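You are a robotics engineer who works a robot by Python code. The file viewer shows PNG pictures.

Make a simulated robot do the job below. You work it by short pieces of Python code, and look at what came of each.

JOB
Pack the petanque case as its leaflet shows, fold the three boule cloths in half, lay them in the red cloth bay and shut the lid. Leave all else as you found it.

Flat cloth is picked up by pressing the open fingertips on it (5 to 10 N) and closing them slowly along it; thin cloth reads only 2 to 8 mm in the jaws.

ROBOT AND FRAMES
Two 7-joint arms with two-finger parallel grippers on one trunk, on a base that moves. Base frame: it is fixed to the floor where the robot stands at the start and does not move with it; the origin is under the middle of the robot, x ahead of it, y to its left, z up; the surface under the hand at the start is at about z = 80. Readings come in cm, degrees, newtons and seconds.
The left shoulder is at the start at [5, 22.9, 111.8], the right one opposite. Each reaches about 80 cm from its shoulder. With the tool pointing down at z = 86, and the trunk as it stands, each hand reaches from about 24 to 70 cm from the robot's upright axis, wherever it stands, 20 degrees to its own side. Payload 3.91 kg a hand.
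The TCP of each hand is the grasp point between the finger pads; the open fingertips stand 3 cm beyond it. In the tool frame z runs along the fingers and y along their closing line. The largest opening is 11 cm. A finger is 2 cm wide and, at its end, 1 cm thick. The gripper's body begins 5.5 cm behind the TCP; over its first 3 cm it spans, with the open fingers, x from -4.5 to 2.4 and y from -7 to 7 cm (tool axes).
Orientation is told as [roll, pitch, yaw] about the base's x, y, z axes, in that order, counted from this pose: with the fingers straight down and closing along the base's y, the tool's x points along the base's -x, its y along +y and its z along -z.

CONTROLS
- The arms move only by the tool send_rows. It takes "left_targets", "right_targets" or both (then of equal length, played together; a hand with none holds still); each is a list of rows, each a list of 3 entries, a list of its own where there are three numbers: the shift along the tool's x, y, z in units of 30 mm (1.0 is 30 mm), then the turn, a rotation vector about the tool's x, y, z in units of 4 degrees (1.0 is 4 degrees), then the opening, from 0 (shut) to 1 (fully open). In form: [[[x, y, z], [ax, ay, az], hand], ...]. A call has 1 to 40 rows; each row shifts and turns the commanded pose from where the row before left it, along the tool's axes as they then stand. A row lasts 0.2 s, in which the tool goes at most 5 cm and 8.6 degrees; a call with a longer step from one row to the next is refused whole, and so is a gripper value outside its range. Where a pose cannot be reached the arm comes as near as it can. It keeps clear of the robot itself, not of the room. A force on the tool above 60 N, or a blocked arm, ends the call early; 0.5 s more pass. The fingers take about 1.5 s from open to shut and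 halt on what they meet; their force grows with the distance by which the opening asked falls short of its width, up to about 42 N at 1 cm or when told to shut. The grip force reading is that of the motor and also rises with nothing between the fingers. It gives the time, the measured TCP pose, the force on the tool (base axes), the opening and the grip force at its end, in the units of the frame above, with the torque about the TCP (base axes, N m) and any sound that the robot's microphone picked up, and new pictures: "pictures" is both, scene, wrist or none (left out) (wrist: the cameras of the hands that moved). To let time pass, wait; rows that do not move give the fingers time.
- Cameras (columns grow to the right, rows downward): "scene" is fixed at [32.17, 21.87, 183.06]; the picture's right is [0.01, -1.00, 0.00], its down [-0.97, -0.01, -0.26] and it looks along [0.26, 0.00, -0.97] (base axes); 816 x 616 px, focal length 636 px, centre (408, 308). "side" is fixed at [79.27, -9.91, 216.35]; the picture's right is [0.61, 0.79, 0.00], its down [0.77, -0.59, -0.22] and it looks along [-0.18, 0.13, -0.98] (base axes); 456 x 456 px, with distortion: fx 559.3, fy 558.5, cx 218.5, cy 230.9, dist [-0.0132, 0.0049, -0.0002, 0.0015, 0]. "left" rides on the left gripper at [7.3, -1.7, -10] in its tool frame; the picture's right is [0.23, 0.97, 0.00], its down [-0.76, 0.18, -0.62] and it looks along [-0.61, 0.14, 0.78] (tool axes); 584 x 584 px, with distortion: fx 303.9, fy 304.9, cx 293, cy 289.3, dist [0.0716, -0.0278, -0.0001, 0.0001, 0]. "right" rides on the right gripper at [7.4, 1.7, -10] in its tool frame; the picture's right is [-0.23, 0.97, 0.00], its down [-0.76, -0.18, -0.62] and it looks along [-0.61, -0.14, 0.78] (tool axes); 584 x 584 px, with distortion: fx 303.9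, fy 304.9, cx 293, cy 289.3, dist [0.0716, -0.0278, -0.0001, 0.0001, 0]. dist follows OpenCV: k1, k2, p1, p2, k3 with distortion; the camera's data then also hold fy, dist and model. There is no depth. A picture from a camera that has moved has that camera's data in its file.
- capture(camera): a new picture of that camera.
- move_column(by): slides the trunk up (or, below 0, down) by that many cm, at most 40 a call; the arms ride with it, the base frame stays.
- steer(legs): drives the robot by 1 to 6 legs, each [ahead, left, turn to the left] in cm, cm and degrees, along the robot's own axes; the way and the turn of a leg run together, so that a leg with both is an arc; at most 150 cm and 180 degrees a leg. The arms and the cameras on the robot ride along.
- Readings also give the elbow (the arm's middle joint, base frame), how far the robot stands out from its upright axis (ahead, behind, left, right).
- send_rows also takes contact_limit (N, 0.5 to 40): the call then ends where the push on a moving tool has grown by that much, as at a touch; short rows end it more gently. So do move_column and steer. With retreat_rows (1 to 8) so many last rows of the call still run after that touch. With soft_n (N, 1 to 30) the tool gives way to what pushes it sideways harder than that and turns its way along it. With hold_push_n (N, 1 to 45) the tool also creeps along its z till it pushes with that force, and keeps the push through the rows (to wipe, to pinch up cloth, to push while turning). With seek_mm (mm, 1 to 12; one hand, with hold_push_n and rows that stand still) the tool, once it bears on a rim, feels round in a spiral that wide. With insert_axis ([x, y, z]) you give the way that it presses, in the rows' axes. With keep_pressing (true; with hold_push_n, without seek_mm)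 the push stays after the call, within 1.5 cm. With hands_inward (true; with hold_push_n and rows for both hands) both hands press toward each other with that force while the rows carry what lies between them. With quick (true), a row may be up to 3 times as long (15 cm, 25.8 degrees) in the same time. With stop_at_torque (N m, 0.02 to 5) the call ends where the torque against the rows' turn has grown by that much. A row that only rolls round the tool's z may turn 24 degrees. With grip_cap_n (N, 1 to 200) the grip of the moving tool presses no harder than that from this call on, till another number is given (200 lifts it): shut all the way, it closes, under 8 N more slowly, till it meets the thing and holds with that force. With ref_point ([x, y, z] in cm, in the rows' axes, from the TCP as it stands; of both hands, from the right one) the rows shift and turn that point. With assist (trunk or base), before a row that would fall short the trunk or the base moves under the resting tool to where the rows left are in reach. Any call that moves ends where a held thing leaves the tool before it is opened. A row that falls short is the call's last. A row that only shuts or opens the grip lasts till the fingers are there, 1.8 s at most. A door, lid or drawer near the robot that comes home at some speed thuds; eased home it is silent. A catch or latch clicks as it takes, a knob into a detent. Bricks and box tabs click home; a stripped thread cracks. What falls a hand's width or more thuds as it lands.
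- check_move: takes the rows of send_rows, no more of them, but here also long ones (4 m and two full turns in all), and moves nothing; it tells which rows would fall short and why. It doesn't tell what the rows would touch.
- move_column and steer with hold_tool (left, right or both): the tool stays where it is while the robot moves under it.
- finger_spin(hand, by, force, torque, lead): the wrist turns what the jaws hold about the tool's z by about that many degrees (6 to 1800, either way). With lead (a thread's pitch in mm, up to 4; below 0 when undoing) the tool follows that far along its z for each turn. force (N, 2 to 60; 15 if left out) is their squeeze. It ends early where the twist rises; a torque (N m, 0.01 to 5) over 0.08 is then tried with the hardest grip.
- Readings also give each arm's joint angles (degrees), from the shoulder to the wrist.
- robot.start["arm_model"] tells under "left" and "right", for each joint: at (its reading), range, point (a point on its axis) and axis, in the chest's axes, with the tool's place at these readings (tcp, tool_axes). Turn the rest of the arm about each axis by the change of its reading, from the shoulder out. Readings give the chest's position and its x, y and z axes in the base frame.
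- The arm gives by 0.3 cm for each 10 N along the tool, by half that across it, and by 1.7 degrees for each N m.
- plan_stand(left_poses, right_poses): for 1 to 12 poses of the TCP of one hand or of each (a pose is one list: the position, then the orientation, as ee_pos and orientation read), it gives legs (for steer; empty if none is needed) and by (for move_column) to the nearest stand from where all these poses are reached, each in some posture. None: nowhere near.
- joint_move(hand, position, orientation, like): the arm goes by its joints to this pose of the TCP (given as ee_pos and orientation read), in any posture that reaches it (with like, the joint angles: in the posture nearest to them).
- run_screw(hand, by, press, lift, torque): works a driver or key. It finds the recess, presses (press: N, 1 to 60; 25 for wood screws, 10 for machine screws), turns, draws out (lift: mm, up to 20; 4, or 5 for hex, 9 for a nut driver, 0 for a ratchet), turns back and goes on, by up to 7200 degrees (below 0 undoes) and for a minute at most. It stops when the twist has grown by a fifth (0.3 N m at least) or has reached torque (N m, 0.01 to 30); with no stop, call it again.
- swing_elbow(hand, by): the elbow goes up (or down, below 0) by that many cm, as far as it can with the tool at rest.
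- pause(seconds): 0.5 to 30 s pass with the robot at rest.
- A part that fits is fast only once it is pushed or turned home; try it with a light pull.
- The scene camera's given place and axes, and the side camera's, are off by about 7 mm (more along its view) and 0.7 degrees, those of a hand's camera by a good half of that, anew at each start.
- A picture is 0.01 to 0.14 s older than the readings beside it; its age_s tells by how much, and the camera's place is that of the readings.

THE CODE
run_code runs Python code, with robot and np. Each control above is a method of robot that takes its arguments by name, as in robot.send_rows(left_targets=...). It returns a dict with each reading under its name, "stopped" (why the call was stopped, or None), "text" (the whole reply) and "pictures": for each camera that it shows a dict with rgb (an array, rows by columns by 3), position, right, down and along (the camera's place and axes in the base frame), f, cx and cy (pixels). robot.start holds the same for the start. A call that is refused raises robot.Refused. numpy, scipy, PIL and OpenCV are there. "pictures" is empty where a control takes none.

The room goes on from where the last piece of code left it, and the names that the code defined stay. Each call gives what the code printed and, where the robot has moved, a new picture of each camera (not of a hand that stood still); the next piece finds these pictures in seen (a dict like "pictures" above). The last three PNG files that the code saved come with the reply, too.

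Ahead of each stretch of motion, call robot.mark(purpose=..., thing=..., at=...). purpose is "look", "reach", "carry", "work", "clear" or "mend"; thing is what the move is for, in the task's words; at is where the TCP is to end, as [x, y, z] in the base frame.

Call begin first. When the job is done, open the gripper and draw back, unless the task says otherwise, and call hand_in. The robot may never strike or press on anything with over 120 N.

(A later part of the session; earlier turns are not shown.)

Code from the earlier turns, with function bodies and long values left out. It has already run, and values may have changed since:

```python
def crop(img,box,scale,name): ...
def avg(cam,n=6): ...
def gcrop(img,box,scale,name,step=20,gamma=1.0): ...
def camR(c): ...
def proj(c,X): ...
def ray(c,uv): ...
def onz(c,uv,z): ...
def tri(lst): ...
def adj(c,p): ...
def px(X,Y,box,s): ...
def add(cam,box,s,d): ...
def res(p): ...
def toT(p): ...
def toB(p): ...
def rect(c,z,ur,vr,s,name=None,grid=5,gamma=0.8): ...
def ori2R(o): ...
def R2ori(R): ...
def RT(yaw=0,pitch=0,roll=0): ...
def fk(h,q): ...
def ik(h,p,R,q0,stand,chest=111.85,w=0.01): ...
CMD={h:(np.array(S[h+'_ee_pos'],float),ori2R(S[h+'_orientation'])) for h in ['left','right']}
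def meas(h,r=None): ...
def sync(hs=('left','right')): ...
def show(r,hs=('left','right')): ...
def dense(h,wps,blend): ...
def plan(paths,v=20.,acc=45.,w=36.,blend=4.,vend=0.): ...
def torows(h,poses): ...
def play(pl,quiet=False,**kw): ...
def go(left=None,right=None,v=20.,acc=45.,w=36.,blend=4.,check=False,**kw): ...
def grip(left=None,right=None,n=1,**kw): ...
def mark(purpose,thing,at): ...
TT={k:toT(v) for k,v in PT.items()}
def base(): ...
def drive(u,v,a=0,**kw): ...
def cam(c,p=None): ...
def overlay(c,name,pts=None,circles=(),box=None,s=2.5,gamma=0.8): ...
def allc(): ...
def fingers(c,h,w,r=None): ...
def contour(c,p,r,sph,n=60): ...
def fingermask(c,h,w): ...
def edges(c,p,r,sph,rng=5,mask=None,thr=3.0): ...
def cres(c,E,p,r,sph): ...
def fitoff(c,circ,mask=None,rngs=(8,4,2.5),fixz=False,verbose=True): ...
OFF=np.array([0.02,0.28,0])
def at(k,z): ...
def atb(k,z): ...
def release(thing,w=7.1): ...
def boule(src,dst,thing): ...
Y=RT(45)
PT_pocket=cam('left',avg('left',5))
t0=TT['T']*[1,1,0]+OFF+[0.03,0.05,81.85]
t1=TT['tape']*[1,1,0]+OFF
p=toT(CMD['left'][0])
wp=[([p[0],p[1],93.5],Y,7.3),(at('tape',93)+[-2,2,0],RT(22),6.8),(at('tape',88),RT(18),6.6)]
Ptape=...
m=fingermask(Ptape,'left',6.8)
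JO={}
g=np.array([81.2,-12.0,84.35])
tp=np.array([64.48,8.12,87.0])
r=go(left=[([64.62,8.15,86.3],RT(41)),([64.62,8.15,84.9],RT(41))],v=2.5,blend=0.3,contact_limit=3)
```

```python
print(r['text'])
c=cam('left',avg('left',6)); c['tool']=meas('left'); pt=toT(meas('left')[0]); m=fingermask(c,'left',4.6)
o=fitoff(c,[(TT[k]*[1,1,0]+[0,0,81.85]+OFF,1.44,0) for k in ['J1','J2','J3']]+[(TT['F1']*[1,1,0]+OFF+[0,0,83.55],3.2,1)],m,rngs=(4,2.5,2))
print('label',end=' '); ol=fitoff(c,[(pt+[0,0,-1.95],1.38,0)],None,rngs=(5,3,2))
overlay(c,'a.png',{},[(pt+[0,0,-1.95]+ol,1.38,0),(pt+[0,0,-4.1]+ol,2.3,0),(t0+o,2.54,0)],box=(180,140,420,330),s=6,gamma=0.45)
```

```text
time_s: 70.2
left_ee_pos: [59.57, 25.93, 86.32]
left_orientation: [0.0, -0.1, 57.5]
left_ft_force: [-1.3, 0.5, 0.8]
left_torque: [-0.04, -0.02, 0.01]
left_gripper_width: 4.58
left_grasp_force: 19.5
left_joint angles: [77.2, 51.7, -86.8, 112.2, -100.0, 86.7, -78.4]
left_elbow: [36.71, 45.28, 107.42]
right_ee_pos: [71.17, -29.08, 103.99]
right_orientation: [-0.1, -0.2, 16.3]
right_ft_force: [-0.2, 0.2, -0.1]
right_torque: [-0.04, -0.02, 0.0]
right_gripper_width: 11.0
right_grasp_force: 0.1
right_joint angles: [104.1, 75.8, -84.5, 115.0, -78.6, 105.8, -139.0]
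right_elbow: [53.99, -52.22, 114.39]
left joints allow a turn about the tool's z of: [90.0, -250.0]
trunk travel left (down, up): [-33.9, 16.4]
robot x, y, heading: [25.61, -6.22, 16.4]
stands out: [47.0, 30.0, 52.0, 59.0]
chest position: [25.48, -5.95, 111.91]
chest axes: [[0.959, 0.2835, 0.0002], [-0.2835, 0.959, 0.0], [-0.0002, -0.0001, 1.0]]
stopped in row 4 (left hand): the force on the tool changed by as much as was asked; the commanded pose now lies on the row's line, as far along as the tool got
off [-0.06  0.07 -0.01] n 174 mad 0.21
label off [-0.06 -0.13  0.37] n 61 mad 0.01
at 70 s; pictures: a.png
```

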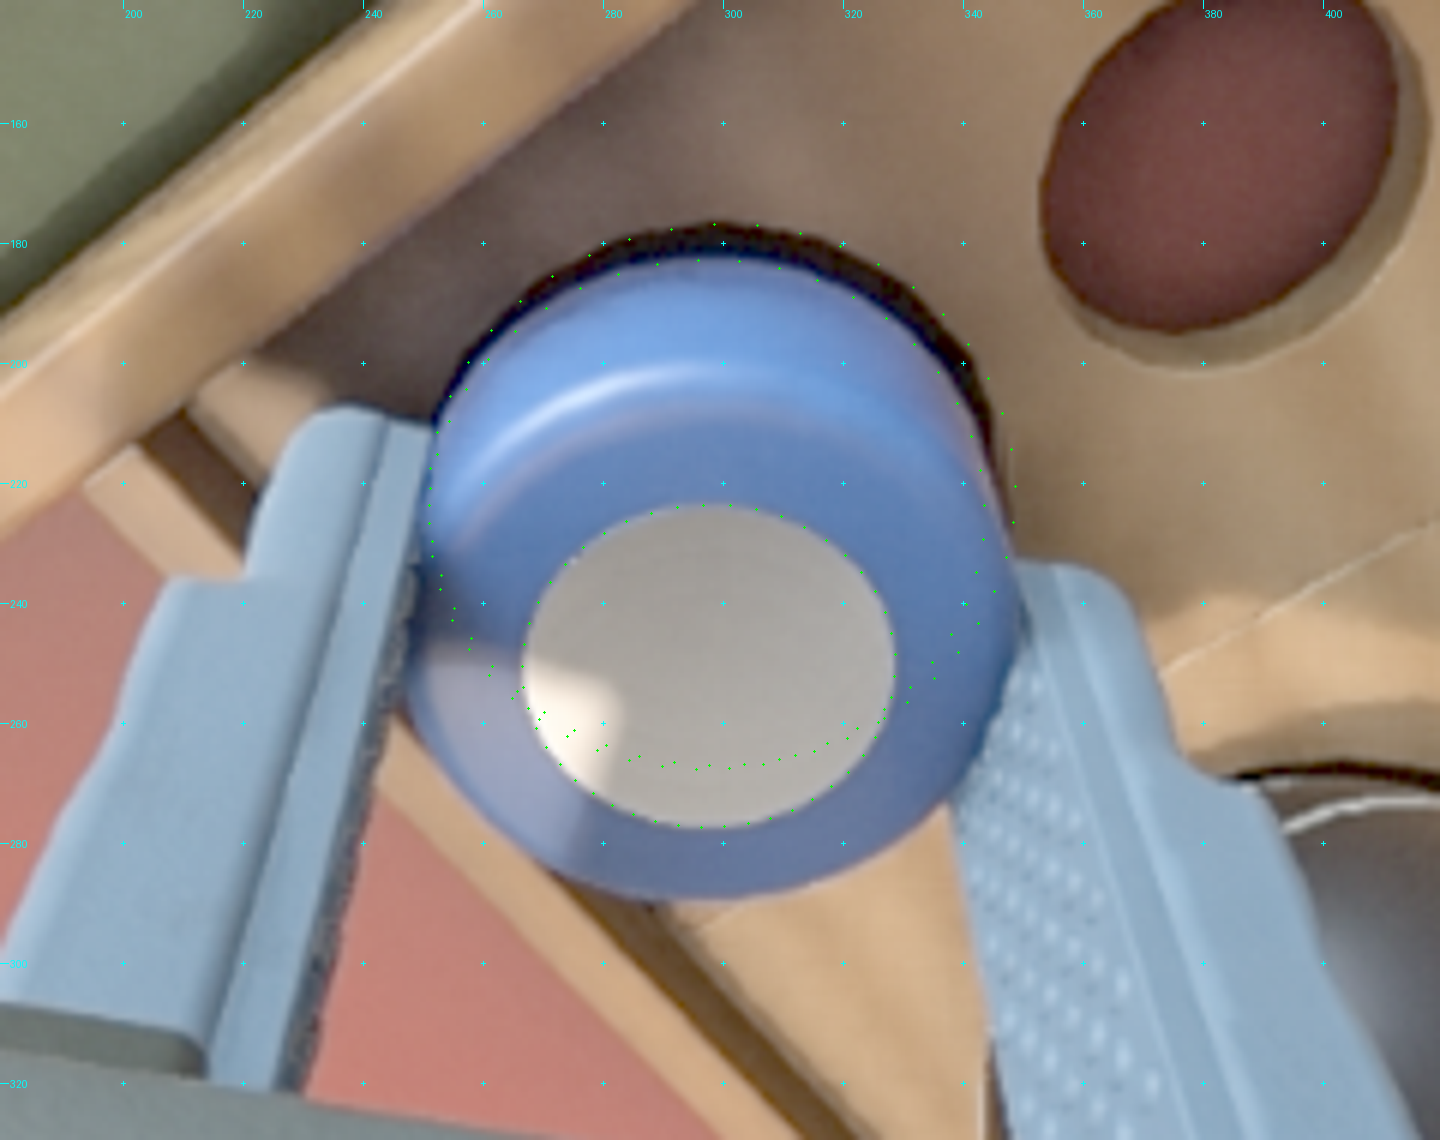

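```python
mark('carry','tape measure',[64.37,8.21,85.4])
r=go(left=[([64.37,8.21,86.3],RT(41)),([64.37,8.21,85.0],RT(41))],v=2.0,blend=0.1,contact_limit=4)
```

```text
t 71.3 stopped stopped in row 3 (left hand): the force on the tool changed by as much as was asked; the commanded pose now lies on the row's line, as far along as the tool got base [25.61, -6.22, 16.4] chest 111.91
  left T [64.5   8.18 86.33] ori [-0.4  0.2 40.9] dcmd [0. 0. 0.] F [-0.4 -0.8  1.1] w 4.58 g 20.0 q [77.0, 52.1, -86.6, 112.3, -99.9, 86.3, -79.0]
  | left joints allow a turn about the tool's z of: [90.0, -250.0]
  | stopped in row 3 (left hand): the force on the tool changed by as much as was asked; the commanded pose now lies on the row's line, as far along as the tool got
at 71 s; pictures: scene, side
```

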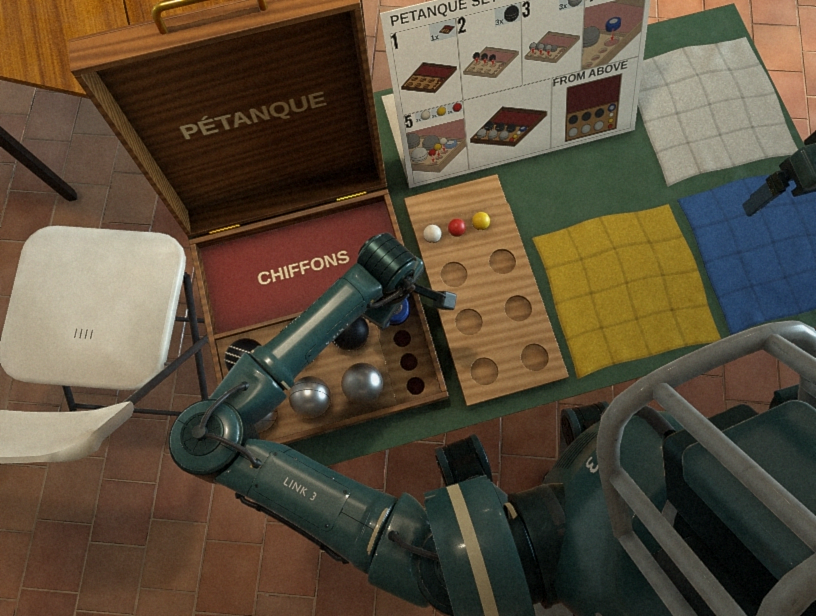

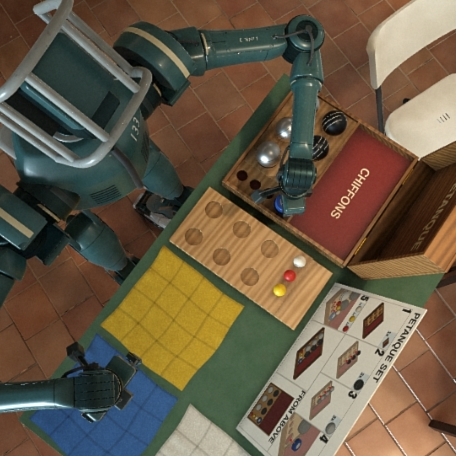

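```python
print(toT(r['left_ft_force']),toT(r['left_torque']))
c2=cam('left',avg('left',6)); c2['tool']=meas('left'); pt=toT(meas('left')[0]); m=fingermask(c2,'left',4.6)
o=fitoff(c2,[(TT[k]*[1,1,0]+[0,0,81.85]+OFF,1.44,0) for k in ['J1','J2','J3']]+[(TT['F1']*[1,1,0]+OFF+[0,0,83.55],3.2,1)],m,rngs=(4,2.5,2))
print('label',end=' '); ol=fitoff(c2,[(pt+[0,0,-1.95],1.38,0)],None,rngs=(5,3,2))
print('label',end=' '); ol=fitoff(c2,[(pt+[0,0,-1.95],1.42,0)],None,rngs=(5,3,2))
overlay(c2,'a.png',{},[(pt+[0,0,-1.95]+ol,1.42,0),(pt+[0,0,-4.1]+ol,2.3,0),(t0+o,2.54,0)],box=(180,140,420,330),s=6,gamma=0.45)
gcrop(avg('side')['rgb'],(240,160,320,240),12,'b.png',gamma=0.6,step=0)
gcrop(avg('scene')['rgb'],(360,270,450,360),10,'c.png',gamma=0.6,step=0)
```

```text
[-0.44597011 -0.80691429  1.1       ] [-0.04514228  0.02371021 -0.03      ]
off [-0.05  0.07 -0.03] n 172 mad 0.19
label off [-0.07 -0.14  0.3 ] n 61 mad 0.01
label off [ 0.05  0.03 -0.04] n 61 mad 0.01
at 71 s; pictures: a.png, b.png, c.png
```

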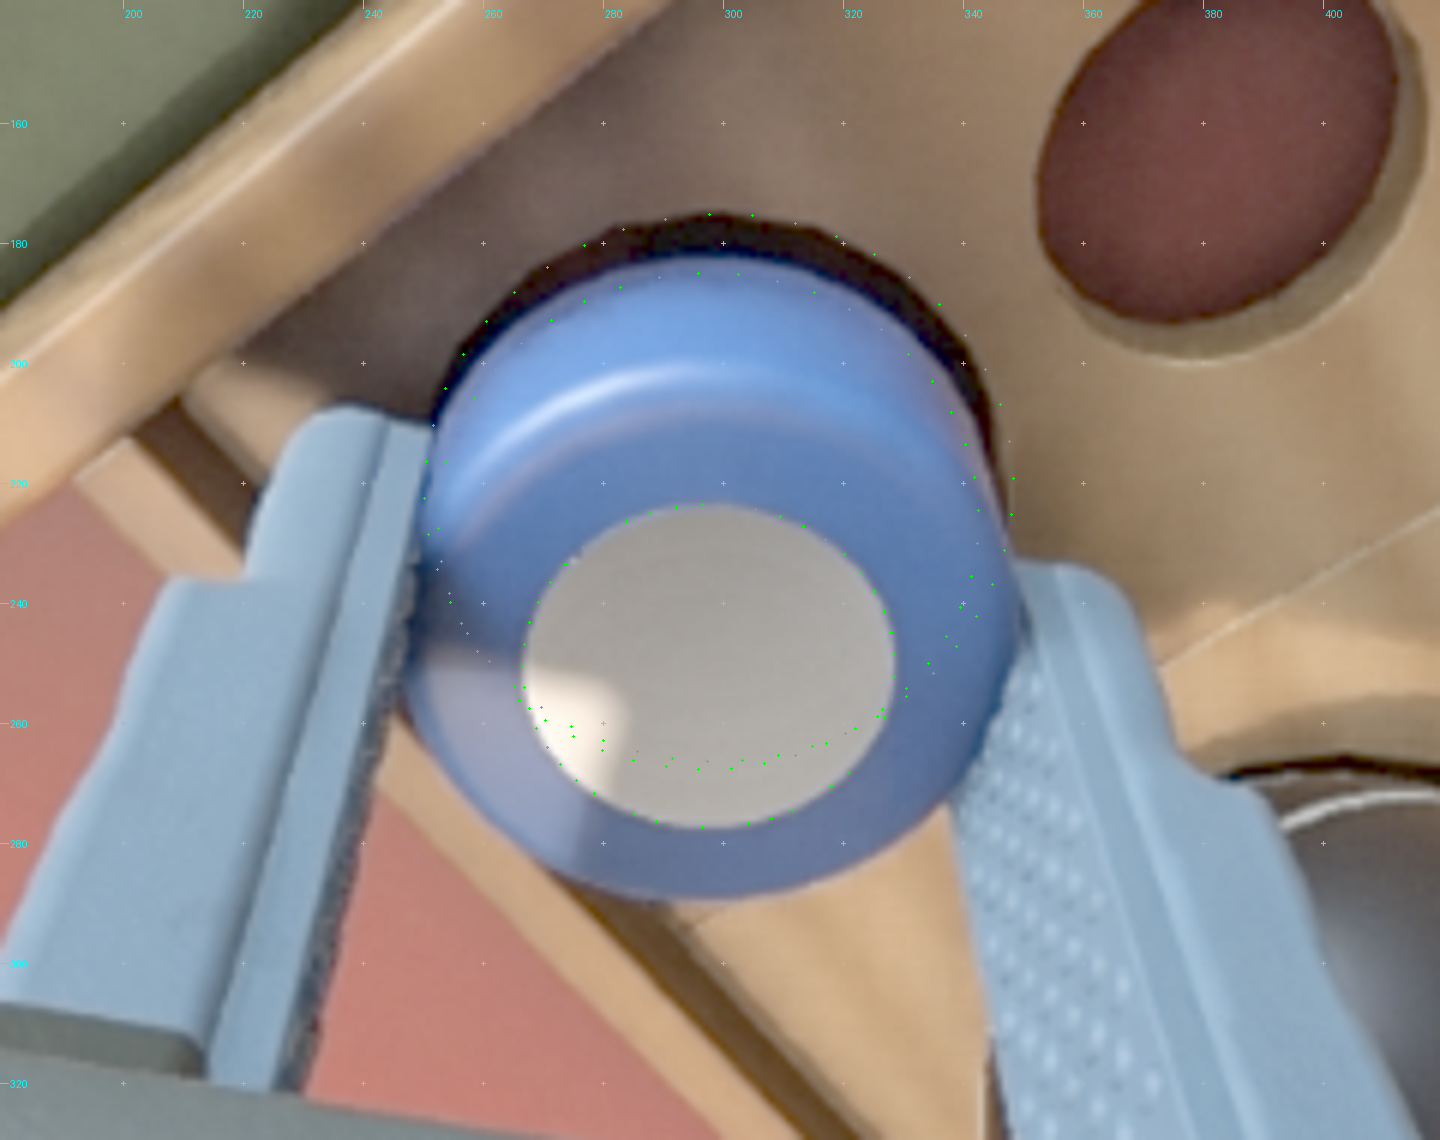

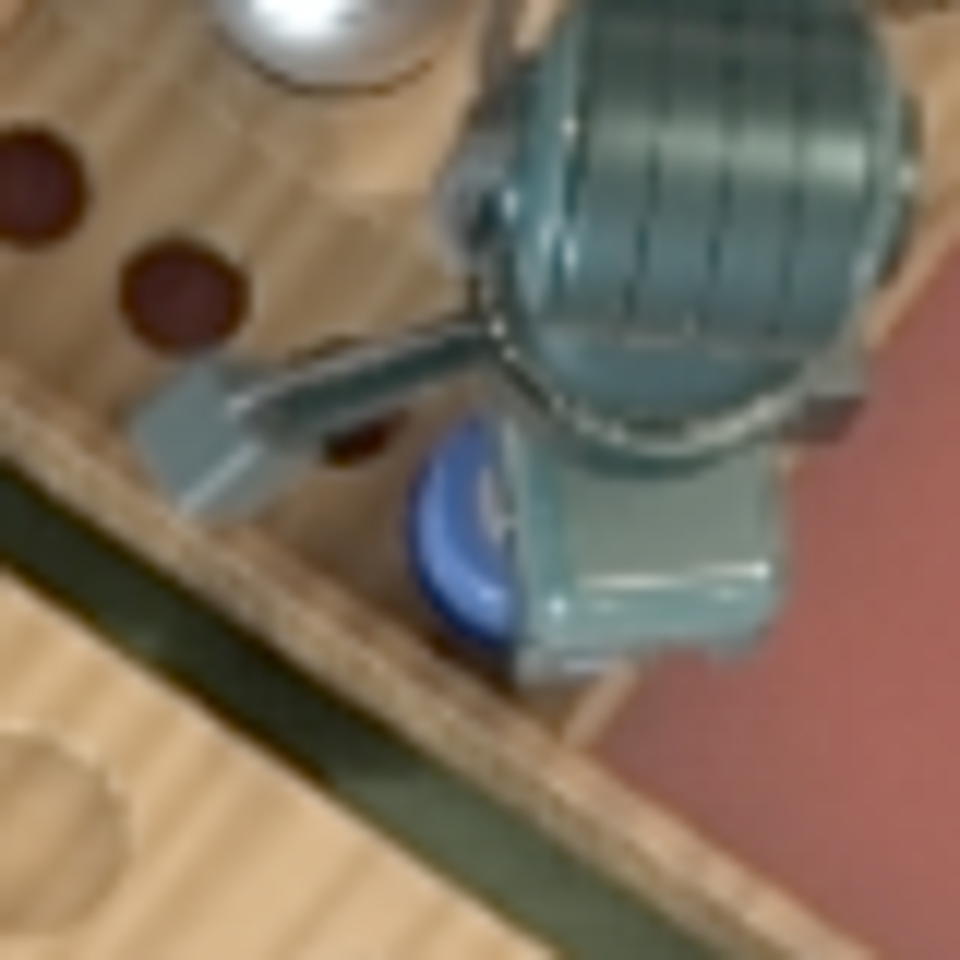

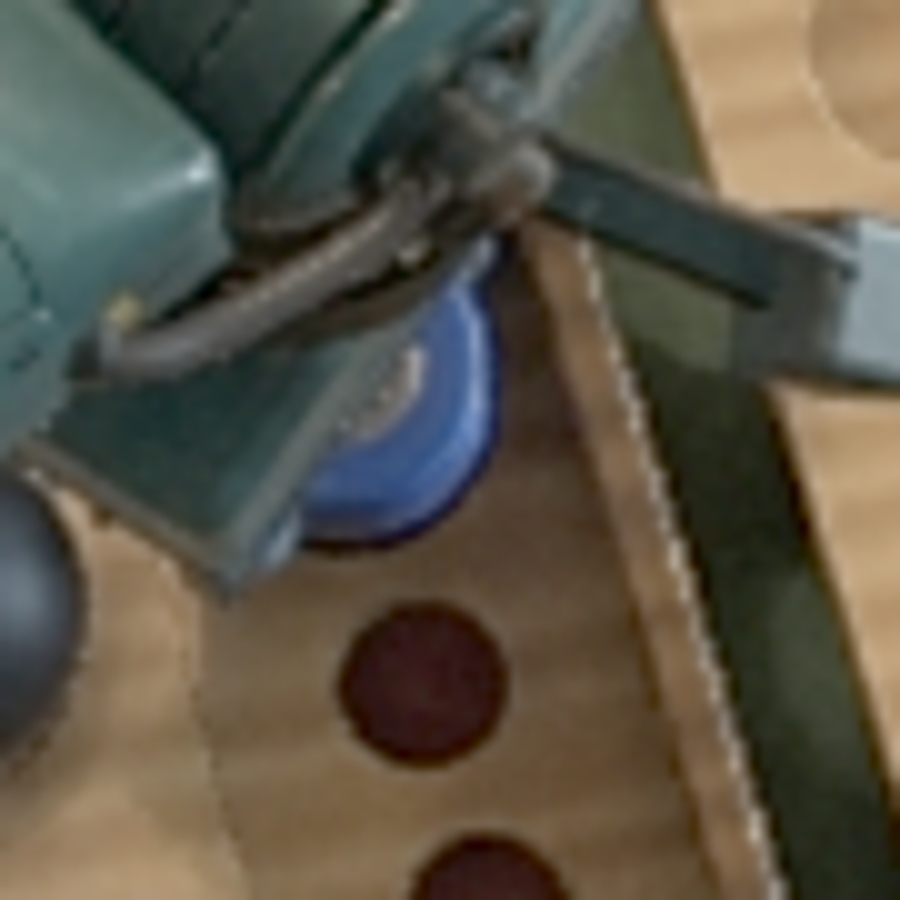

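```python
mark('mend','tape measure',[64.3,8.07,86.5])
r=go(left=[([64.42,8.12,86.55],RT(41)),([64.33,8.03,86.5],RT(41))],v=2.0,blend=0.1)
c2=cam('left',avg('left',6)); c2['tool']=meas('left'); pt=toT(meas('left')[0]); m=fingermask(c2,'left',4.6)
o=fitoff(c2,[(TT[k]*[1,1,0]+[0,0,81.85]+OFF,1.44,0) for k in ['J1','J2','J3']]+[(TT['F1']*[1,1,0]+OFF+[0,0,83.55],3.2,1)],m,rngs=(4,2.5,2))
print('label',end=' '); ol=fitoff(c2,[(pt+[0,0,-1.95],1.42,0)],None,rngs=(5,3,2))
overlay(c2,'a.png',{},[(t0+o,2.54,0)],box=(180,140,420,330),s=6,gamma=0.45)
```

```text
t 71.9 stopped None base [25.61, -6.21, 16.4] chest 111.91
  left T [64.25  8.13 86.49] ori [ 0.3  0.  40.9] dcmd [-0.08  0.1  -0.01] F [ 0.1 -0.  -0.6] w 4.58 g 19.7 q [77.3, 51.9, -86.7, 112.7, -99.7, 87.2, -78.4]
  | left joints allow a turn about the tool's z of: [90.0, -250.0]
off [-0.05  0.06 -0.04] n 179 mad 0.2
label off [ 0.03  0.03 -0.02] n 61 mad 0.01
at 72 s; pictures: scene, side, a.png
```

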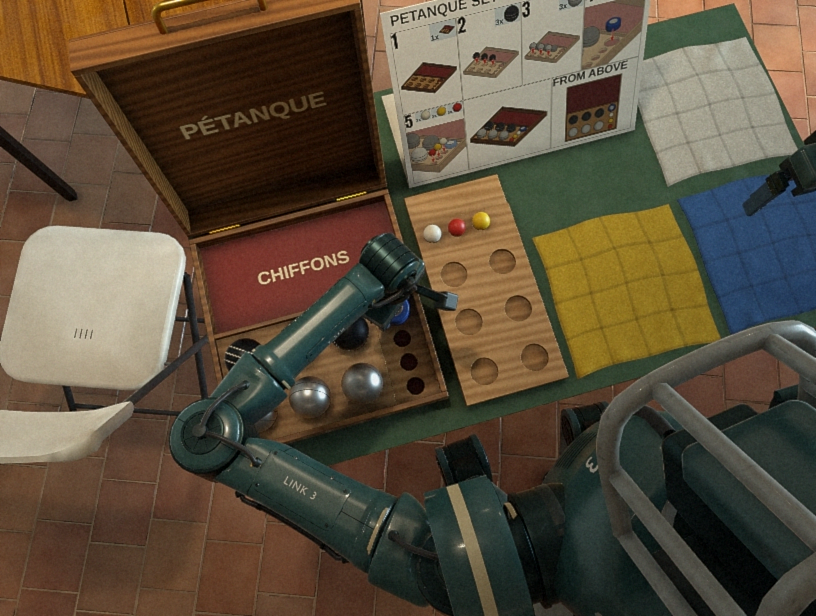

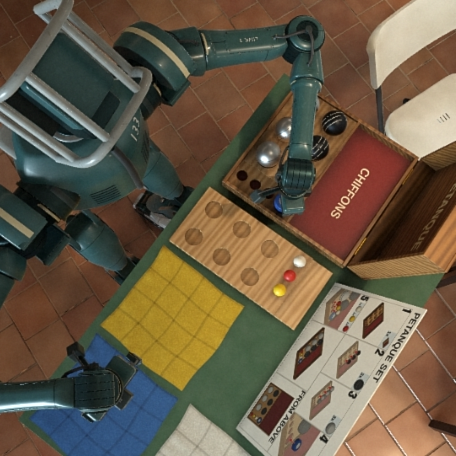

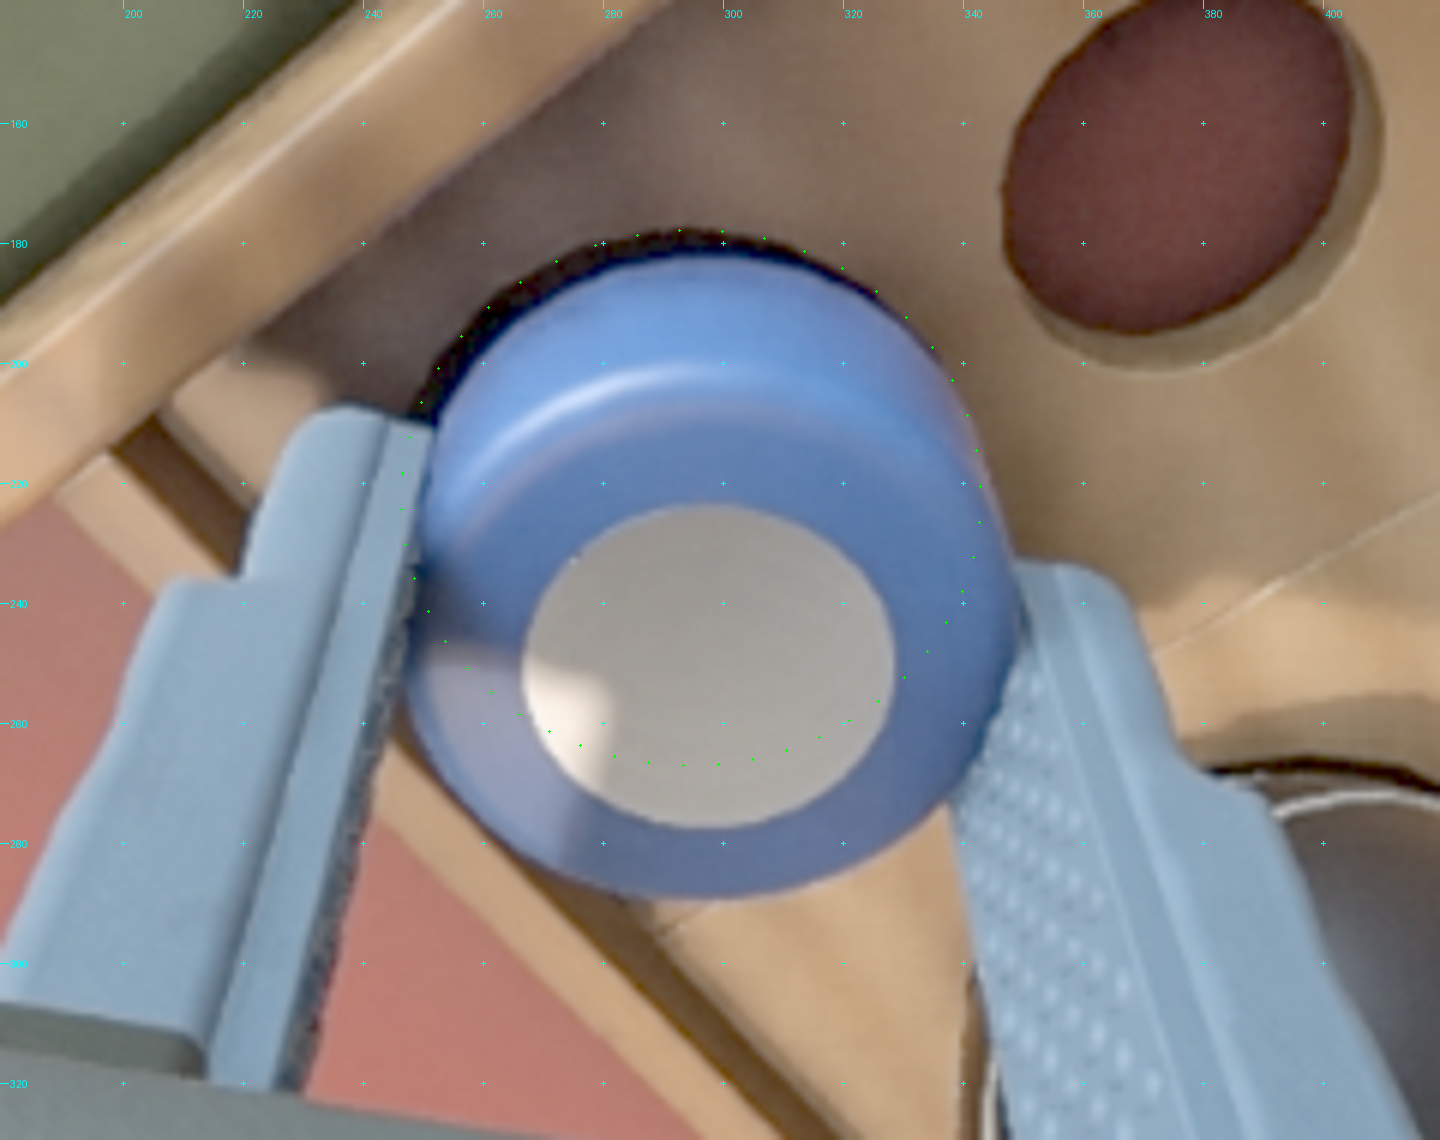

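```python
mark('carry','tape measure',[64.36,8.0,85.5])
r=go(left=[([64.42,7.92,86.45],RT(41)),([64.42,7.92,85.1],RT(41))],v=1.5,blend=0.05,contact_limit=4)
print(toT(r['left_ft_force']),toT(r['left_torque']))
c2=cam('left',avg('left',4)); overlay(c2,'a.png',{},[(t0+o,2.54,0)],box=(180,140,420,330),s=6,gamma=0.45)
```

```text
t 73.9 stopped stopped in row 6 (left hand): the force on the tool changed by as much as was asked; the commanded pose now lies on the row's line, as far along as the tool got base [25.61, -6.22, 16.4] chest 111.91
  left T [64.37  8.04 85.36] ori [ 0.3  0.  40.9] dcmd [0. 0. 0.] F [-0.5  0.4  1. ] w 4.58 g 19.3 q [76.1, 51.4, -87.2, 111.8, -101.0, 86.0, -78.6]
  | left joints allow a turn about the tool's z of: [90.0, -250.0]
  | stopped in row 6 (left hand): the force on the tool changed by as much as was asked; the commanded pose now lies on the row's line, as far along as the tool got
[-0.51912009  0.36126767  1.        ] [ 0.02030918 -0.03724966  0.01      ]
at 74 s; pictures: scene, left, side, a.png
```

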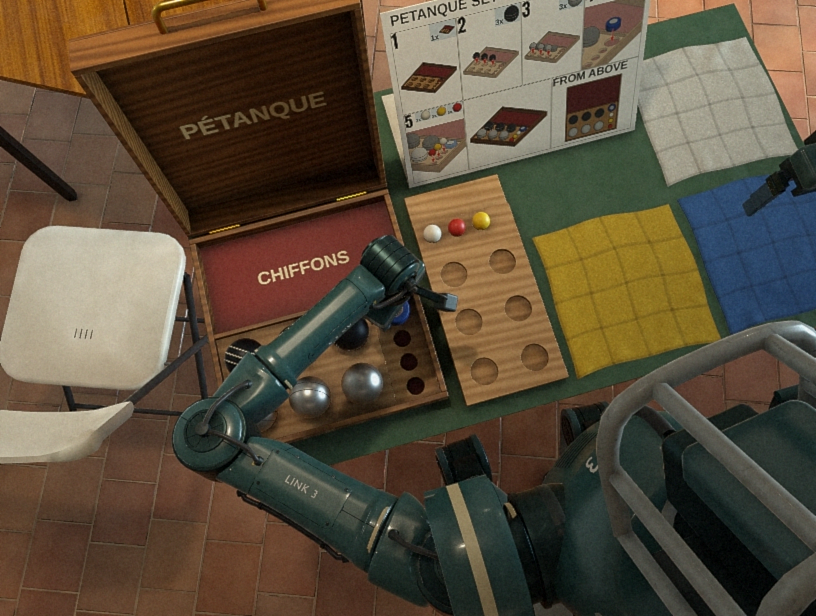

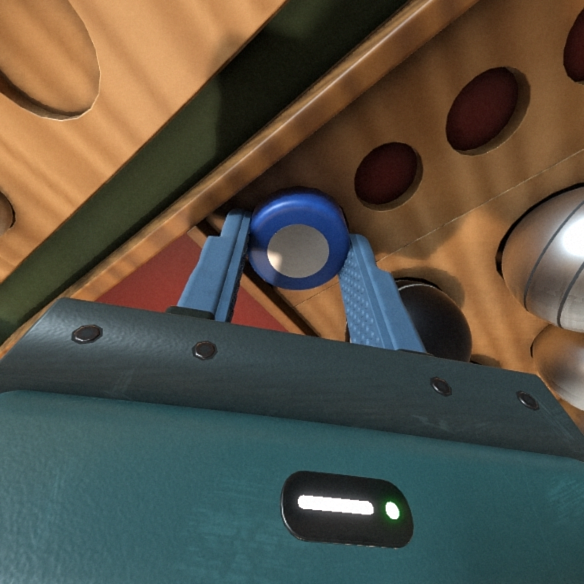

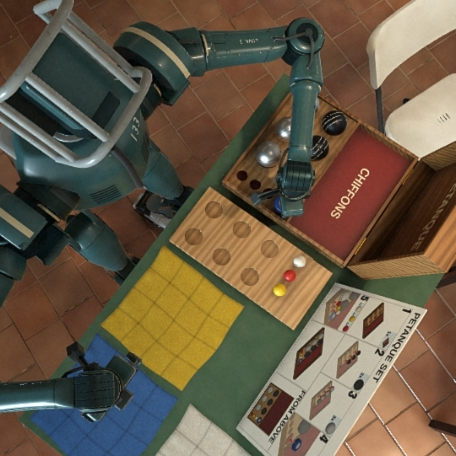

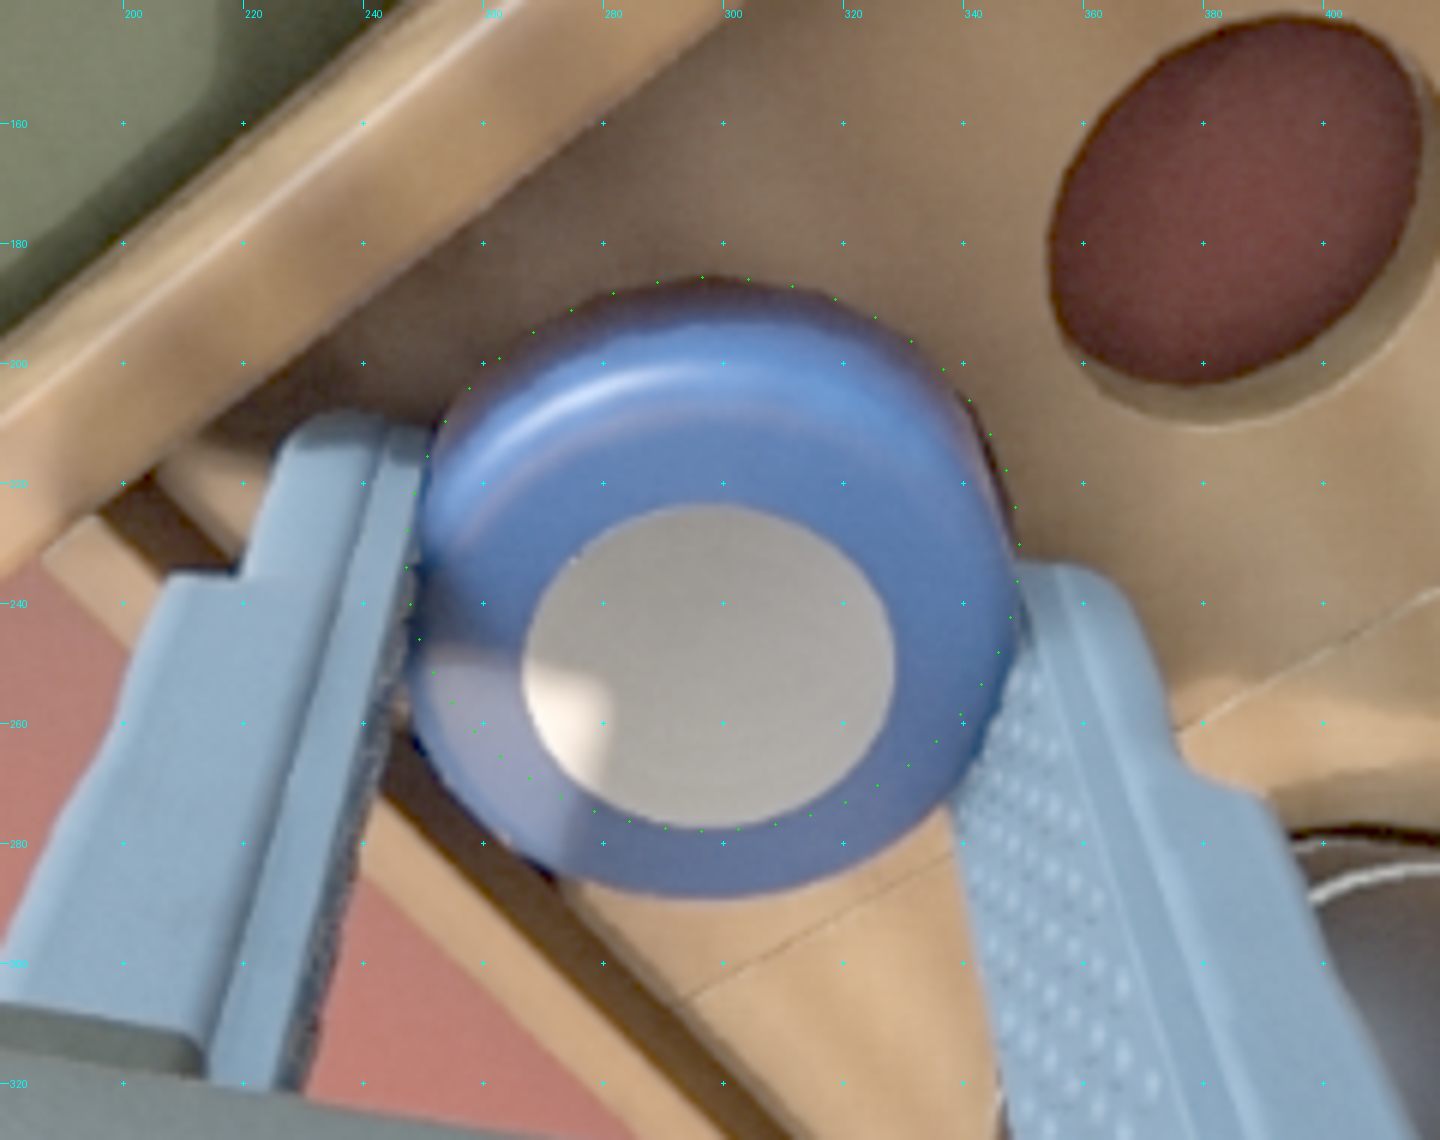

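```python
def jack_pick(k,thing,w0,yaw=68):
    p=toT(CMD['left'][0]); g=np.array([JO[k][0],JO[k][1]+0.08,84.25])
    mark('reach',thing,g)
    r=go(left=[([p[0],p[1],90.5],None,w0),([g[0],g[1],90],RT(yaw),4.6),(g,RT(yaw),4.4)],blend=2.5,quiet=True)
    if r['stopped']: show(r,['left']); return False
    r=grip(left=2.0,grip_cap_n=15)
    return 2.6<r['left_gripper_width']<3.3
def jack_carry(dst,thing,yaw,z=86.0):
    p=toT(CMD['left'][0]); g=np.array([TT[dst][0]-0.03,TT[dst][1]+0.3,z])
    mark('carry',thing,[g[0],g[1],84.9])
    return go(left=[([p[0],p[1],90.5],None),([g[0],g[1],90.5],RT(yaw)),(g,RT(yaw))],blend=2.5)
def jack_set(dst,yaw):
    return go(left=[([TT[dst][0]-0.03,TT[dst][1]+0.3,84.5],RT(yaw))],v=2.0,contact_limit=3)
release('tape measure',5.25)
if jack_pick('jw','white jack',5.25):
    jack_carry('J1','white jack',20)
    c=cam('left',avg('left',3)); pt=toT(meas('left')[0])
    overlay(c,'a.png',{},[(pt+[0,0,-2.4],1.5,1)]+[(TT[k]*[1,1,0]+[-0.03,0.32,81.83],1.44,0) for k in ['J1','J2','J3']],box=(150,40,480,340),s=4,gamma=0.6)
```

```text
t 78.4 stopped None base [25.6, -6.22, 16.4] chest 111.9
  left T [75.72 -1.87 84.46] ori [ 0.   0.1 68.2] dcmd [-0.08 -0.04  0.21] F [-3.8  0.2  4.9] w 2.87 g 11.9 q [77.3, 24.1, -85.8, 77.1, -101.0, 86.4, -58.9]
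  | left joints allow a turn about the tool's z of: [110.0, -250.0]
t 81.3 stopped None base [25.61, -6.22, 16.4] chest 111.8
  left T [59.63  8.09 86.  ] ori [ 0.  -0.1 20.2] dcmd [-0.03 -0.01  0.  ] F [-0.2 -0.3 -0.4] w 2.87 g 12.4 q [76.2, 56.5, -88.0, 123.1, -101.7, 86.2, -93.0]
  | left joints allow a turn about the tool's z of: [80.0, -270.0]
at 81 s; pictures: scene, left, side, a.png
```

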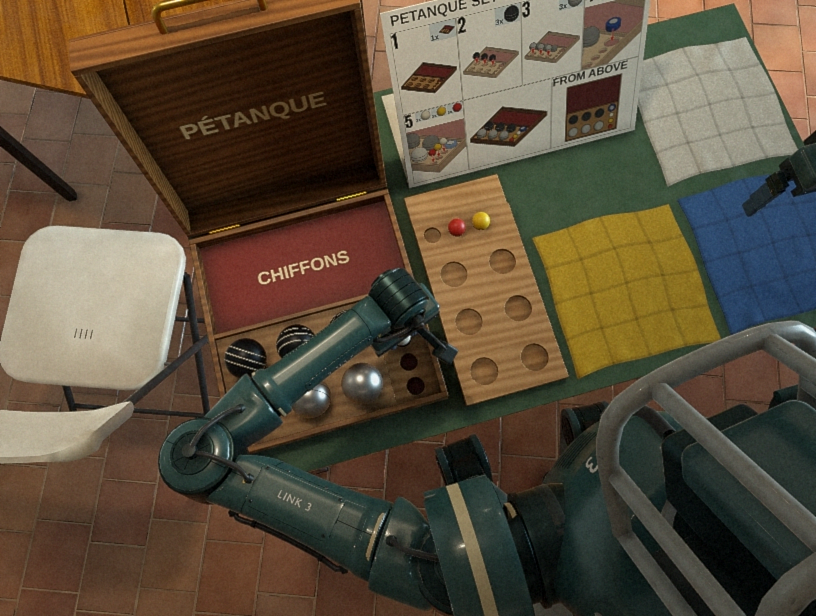

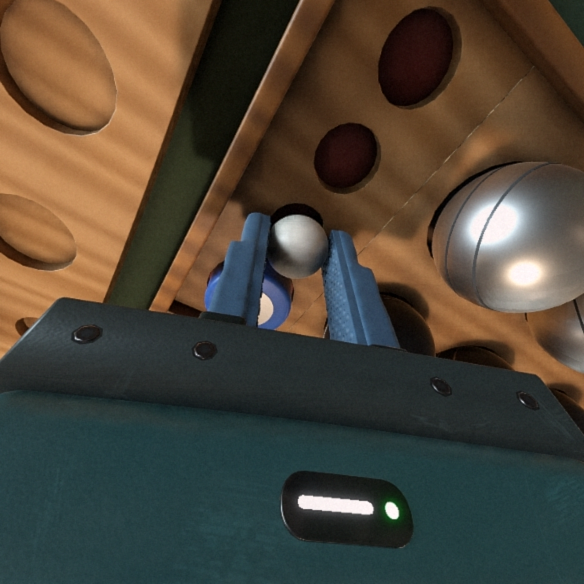

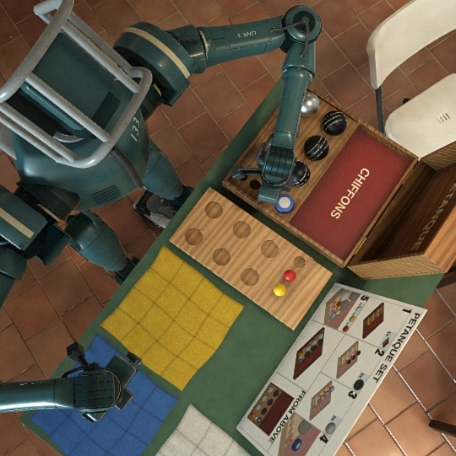

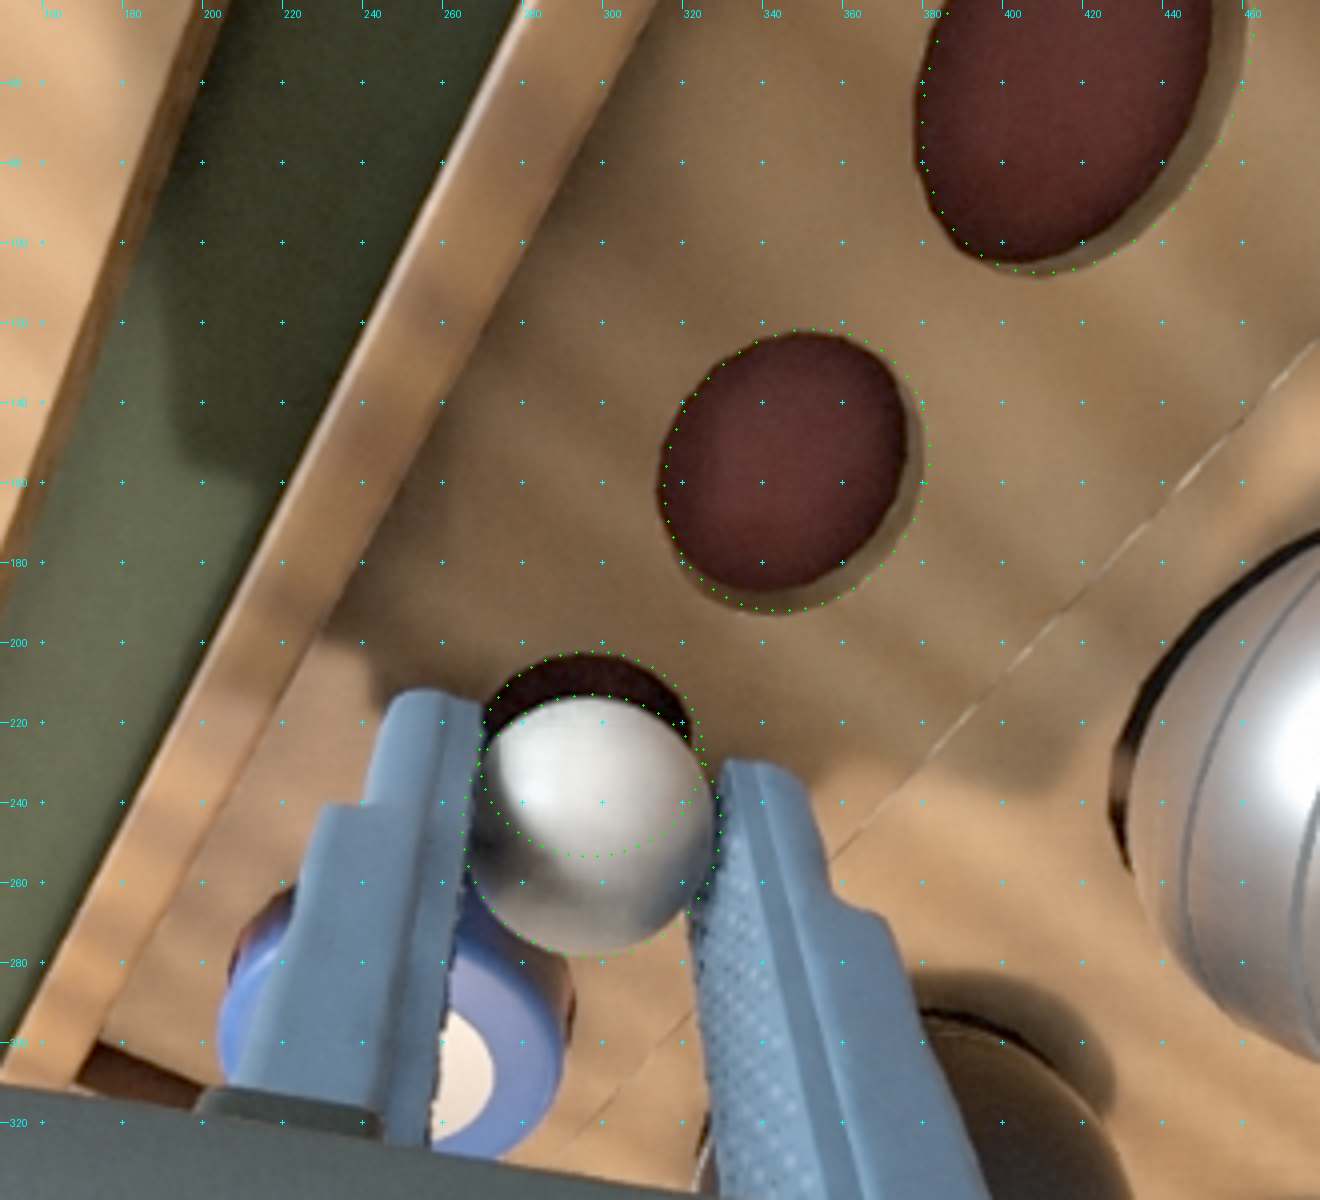

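```python
for k in ['jr','jy']: JO[k][0]-=0.15
r=jack_set('J1',20)
release('white jack',3.7)
if jack_pick('jy','yellow jack',3.7):
    jack_carry('J2','yellow jack',15)
    jack_set('J2',15)
```

```text
t 82.5 stopped stopped in row 4 (left hand): the force on the tool changed by as much as was asked; the commanded pose now lies on the row's line, as far along as the tool got base [25.61, -6.22, 16.4] chest 111.8
  left T [59.59  8.09 85.37] ori [ 0.  -0.1 20.2] dcmd [0. 0. 0.] F [-0.3 -0.1  0.9] w 2.87 g 12.8 q [75.4, 56.4, -88.3, 122.8, -102.6, 85.6, -93.1]
  | left joints allow a turn about the tool's z of: [80.0, -270.0]
  | stopped in row 4 (left hand): the force on the tool changed by as much as was asked; the commanded pose now lies on the row's line, as far along as the tool got
t 87.6 stopped None base [25.61, -6.22, 16.4] chest 111.83
  left T [ 75.69 -10.38  84.49] ori [-0.3  0.2 67.9] dcmd [ 0.06 -0.1   0.24] F [ 1.7 -0.2  6.6] w 2.87 g 12.4 q [77.8, 10.8, -86.1, 68.4, -101.7, 86.7, -54.7]
  | left joints allow a turn about the tool's z of: [110.0, -230.0]
t 90.5 stopped None base [25.61, -6.22, 16.4] chest 111.78
  left T [55.67  8.07 86.03] ori [ 0.1  0.3 15.2] dcmd [ 0.05 -0.04  0.03] F [-0.1  0.3 -0.5] w 2.87 g 12.8 q [75.1, 59.9, -88.5, 131.1, -102.8, 86.4, -93.4]
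  | left joints allow a turn about the tool's z of: [80.0, -270.0]
t 91.7 stopped stopped in row 4 (left hand): the force on the tool changed by as much as was asked; the commanded pose now lies on the row's line, as far along as the tool got base [25.61, -6.22, 16.4] chest 111.77
  left T [55.66  8.09 85.38] ori [ 0.1  0.3 15.2] dcmd [0. 0. 0.] F [-0.2 -0.2  0.5] w 2.87 g 12.2 q [74.2, 59.8, -88.9, 130.8, -103.9, 85.8, -93.5]
  | left joints allow a turn about the tool's z of: [80.0, -270.0]
  | stopped in row 4 (left hand): the force on the tool changed by as much as was asked; the commanded pose now lies on the row's line, as far along as the tool got
at 92 s; pictures: scene, left, side
```

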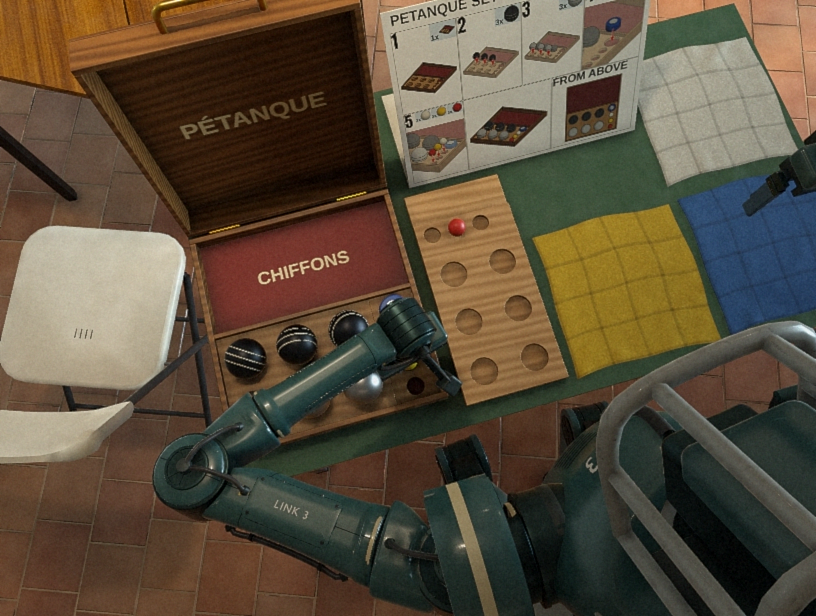

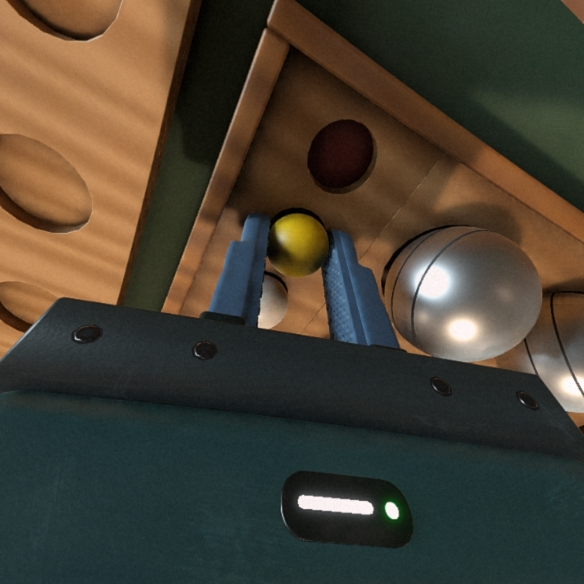

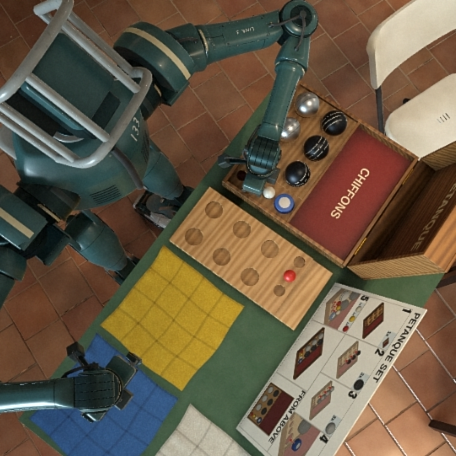

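```python
def jack_pick(k,thing,w0,yaw=68):
    p=toT(CMD['left'][0]); g=np.array([JO[k][0]+0.07,JO[k][1]+0.05,84.65])
    mark('reach',thing,g)
    r=go(left=[([p[0],p[1],90.5],None,w0),([g[0],g[1],90],RT(yaw),4.6),(g,RT(yaw),4.4)],blend=2.5,quiet=True)
    if r['stopped']: show(r,['left']); return False
    r=grip(left=2.0,grip_cap_n=15)
    return 2.6<r['left_gripper_width']<3.3
p=toT(CMD['left'][0])
r=go(left=[([p[0],p[1],90.5],None),([75.7,-6.2,90],RT(30)),([75.7,-6.2,84.6],RT(30)),([75.7,-6.2,90],RT(30)),([51.6,8.1,90.5],RT(8)),([51.6,8.1,85.3],RT(8))],check=True)
if 'every row is in reach' in r['text']:
    release('yellow jack',3.7)
    if jack_pick('jr','red jack',3.7,yaw=25):
        jack_carry('J3','red jack',8)
        jack_set('J3',8)
```

```text
19 rows: every row is in reach
t 96.6 stopped None base [25.61, -6.22, 16.4] chest 111.78
  left T [75.65 -6.21 84.73] ori [-0.  -0.3 24.5] dcmd [-0.06 -0.07  0.08] F [ 0.2  0.3 -0.3] w 2.87 g 12.4 q [78.3, 17.6, -86.5, 74.0, -101.0, 86.8, -99.2]
  | left joints allow a turn about the tool's z of: [70.0, -290.0]
t 99.4 stopped None base [25.61, -6.22, 16.4] chest 111.69
  left T [51.57  8.15 85.92] ori [-0.1 -0.1  7.7] dcmd [-0.05  0.03 -0.08] F [0.2 0.3 0.1] w 2.87 g 11.8 q [72.9, 63.4, -88.7, 139.7, -105.8, 86.7, -95.6]
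  | left joints allow a turn about the tool's z of: [70.0, -270.0]
t 100.4 stopped stopped in row 3 (left hand): the force on the tool changed by as much as was asked; the commanded pose now lies on the row's line, as far along as the tool got base [25.61, -6.21, 16.4] chest 111.69
  left T [51.67  8.13 85.78] ori [-0.1 -0.2  7.8] dcmd [0. 0. 0.] F [0.2 0.1 0. ] w 2.87 g 12.6 q [72.6, 63.3, -88.7, 139.5, -106.1, 86.6, -95.7]
  | left joints allow a turn about the tool's z of: [70.0, -270.0]
  | stopped in row 3 (left hand): the force on the tool changed by as much as was asked; the commanded pose now lies on the row's line, as far along as the tool got
at 100 s; pictures: scene, left, side
```

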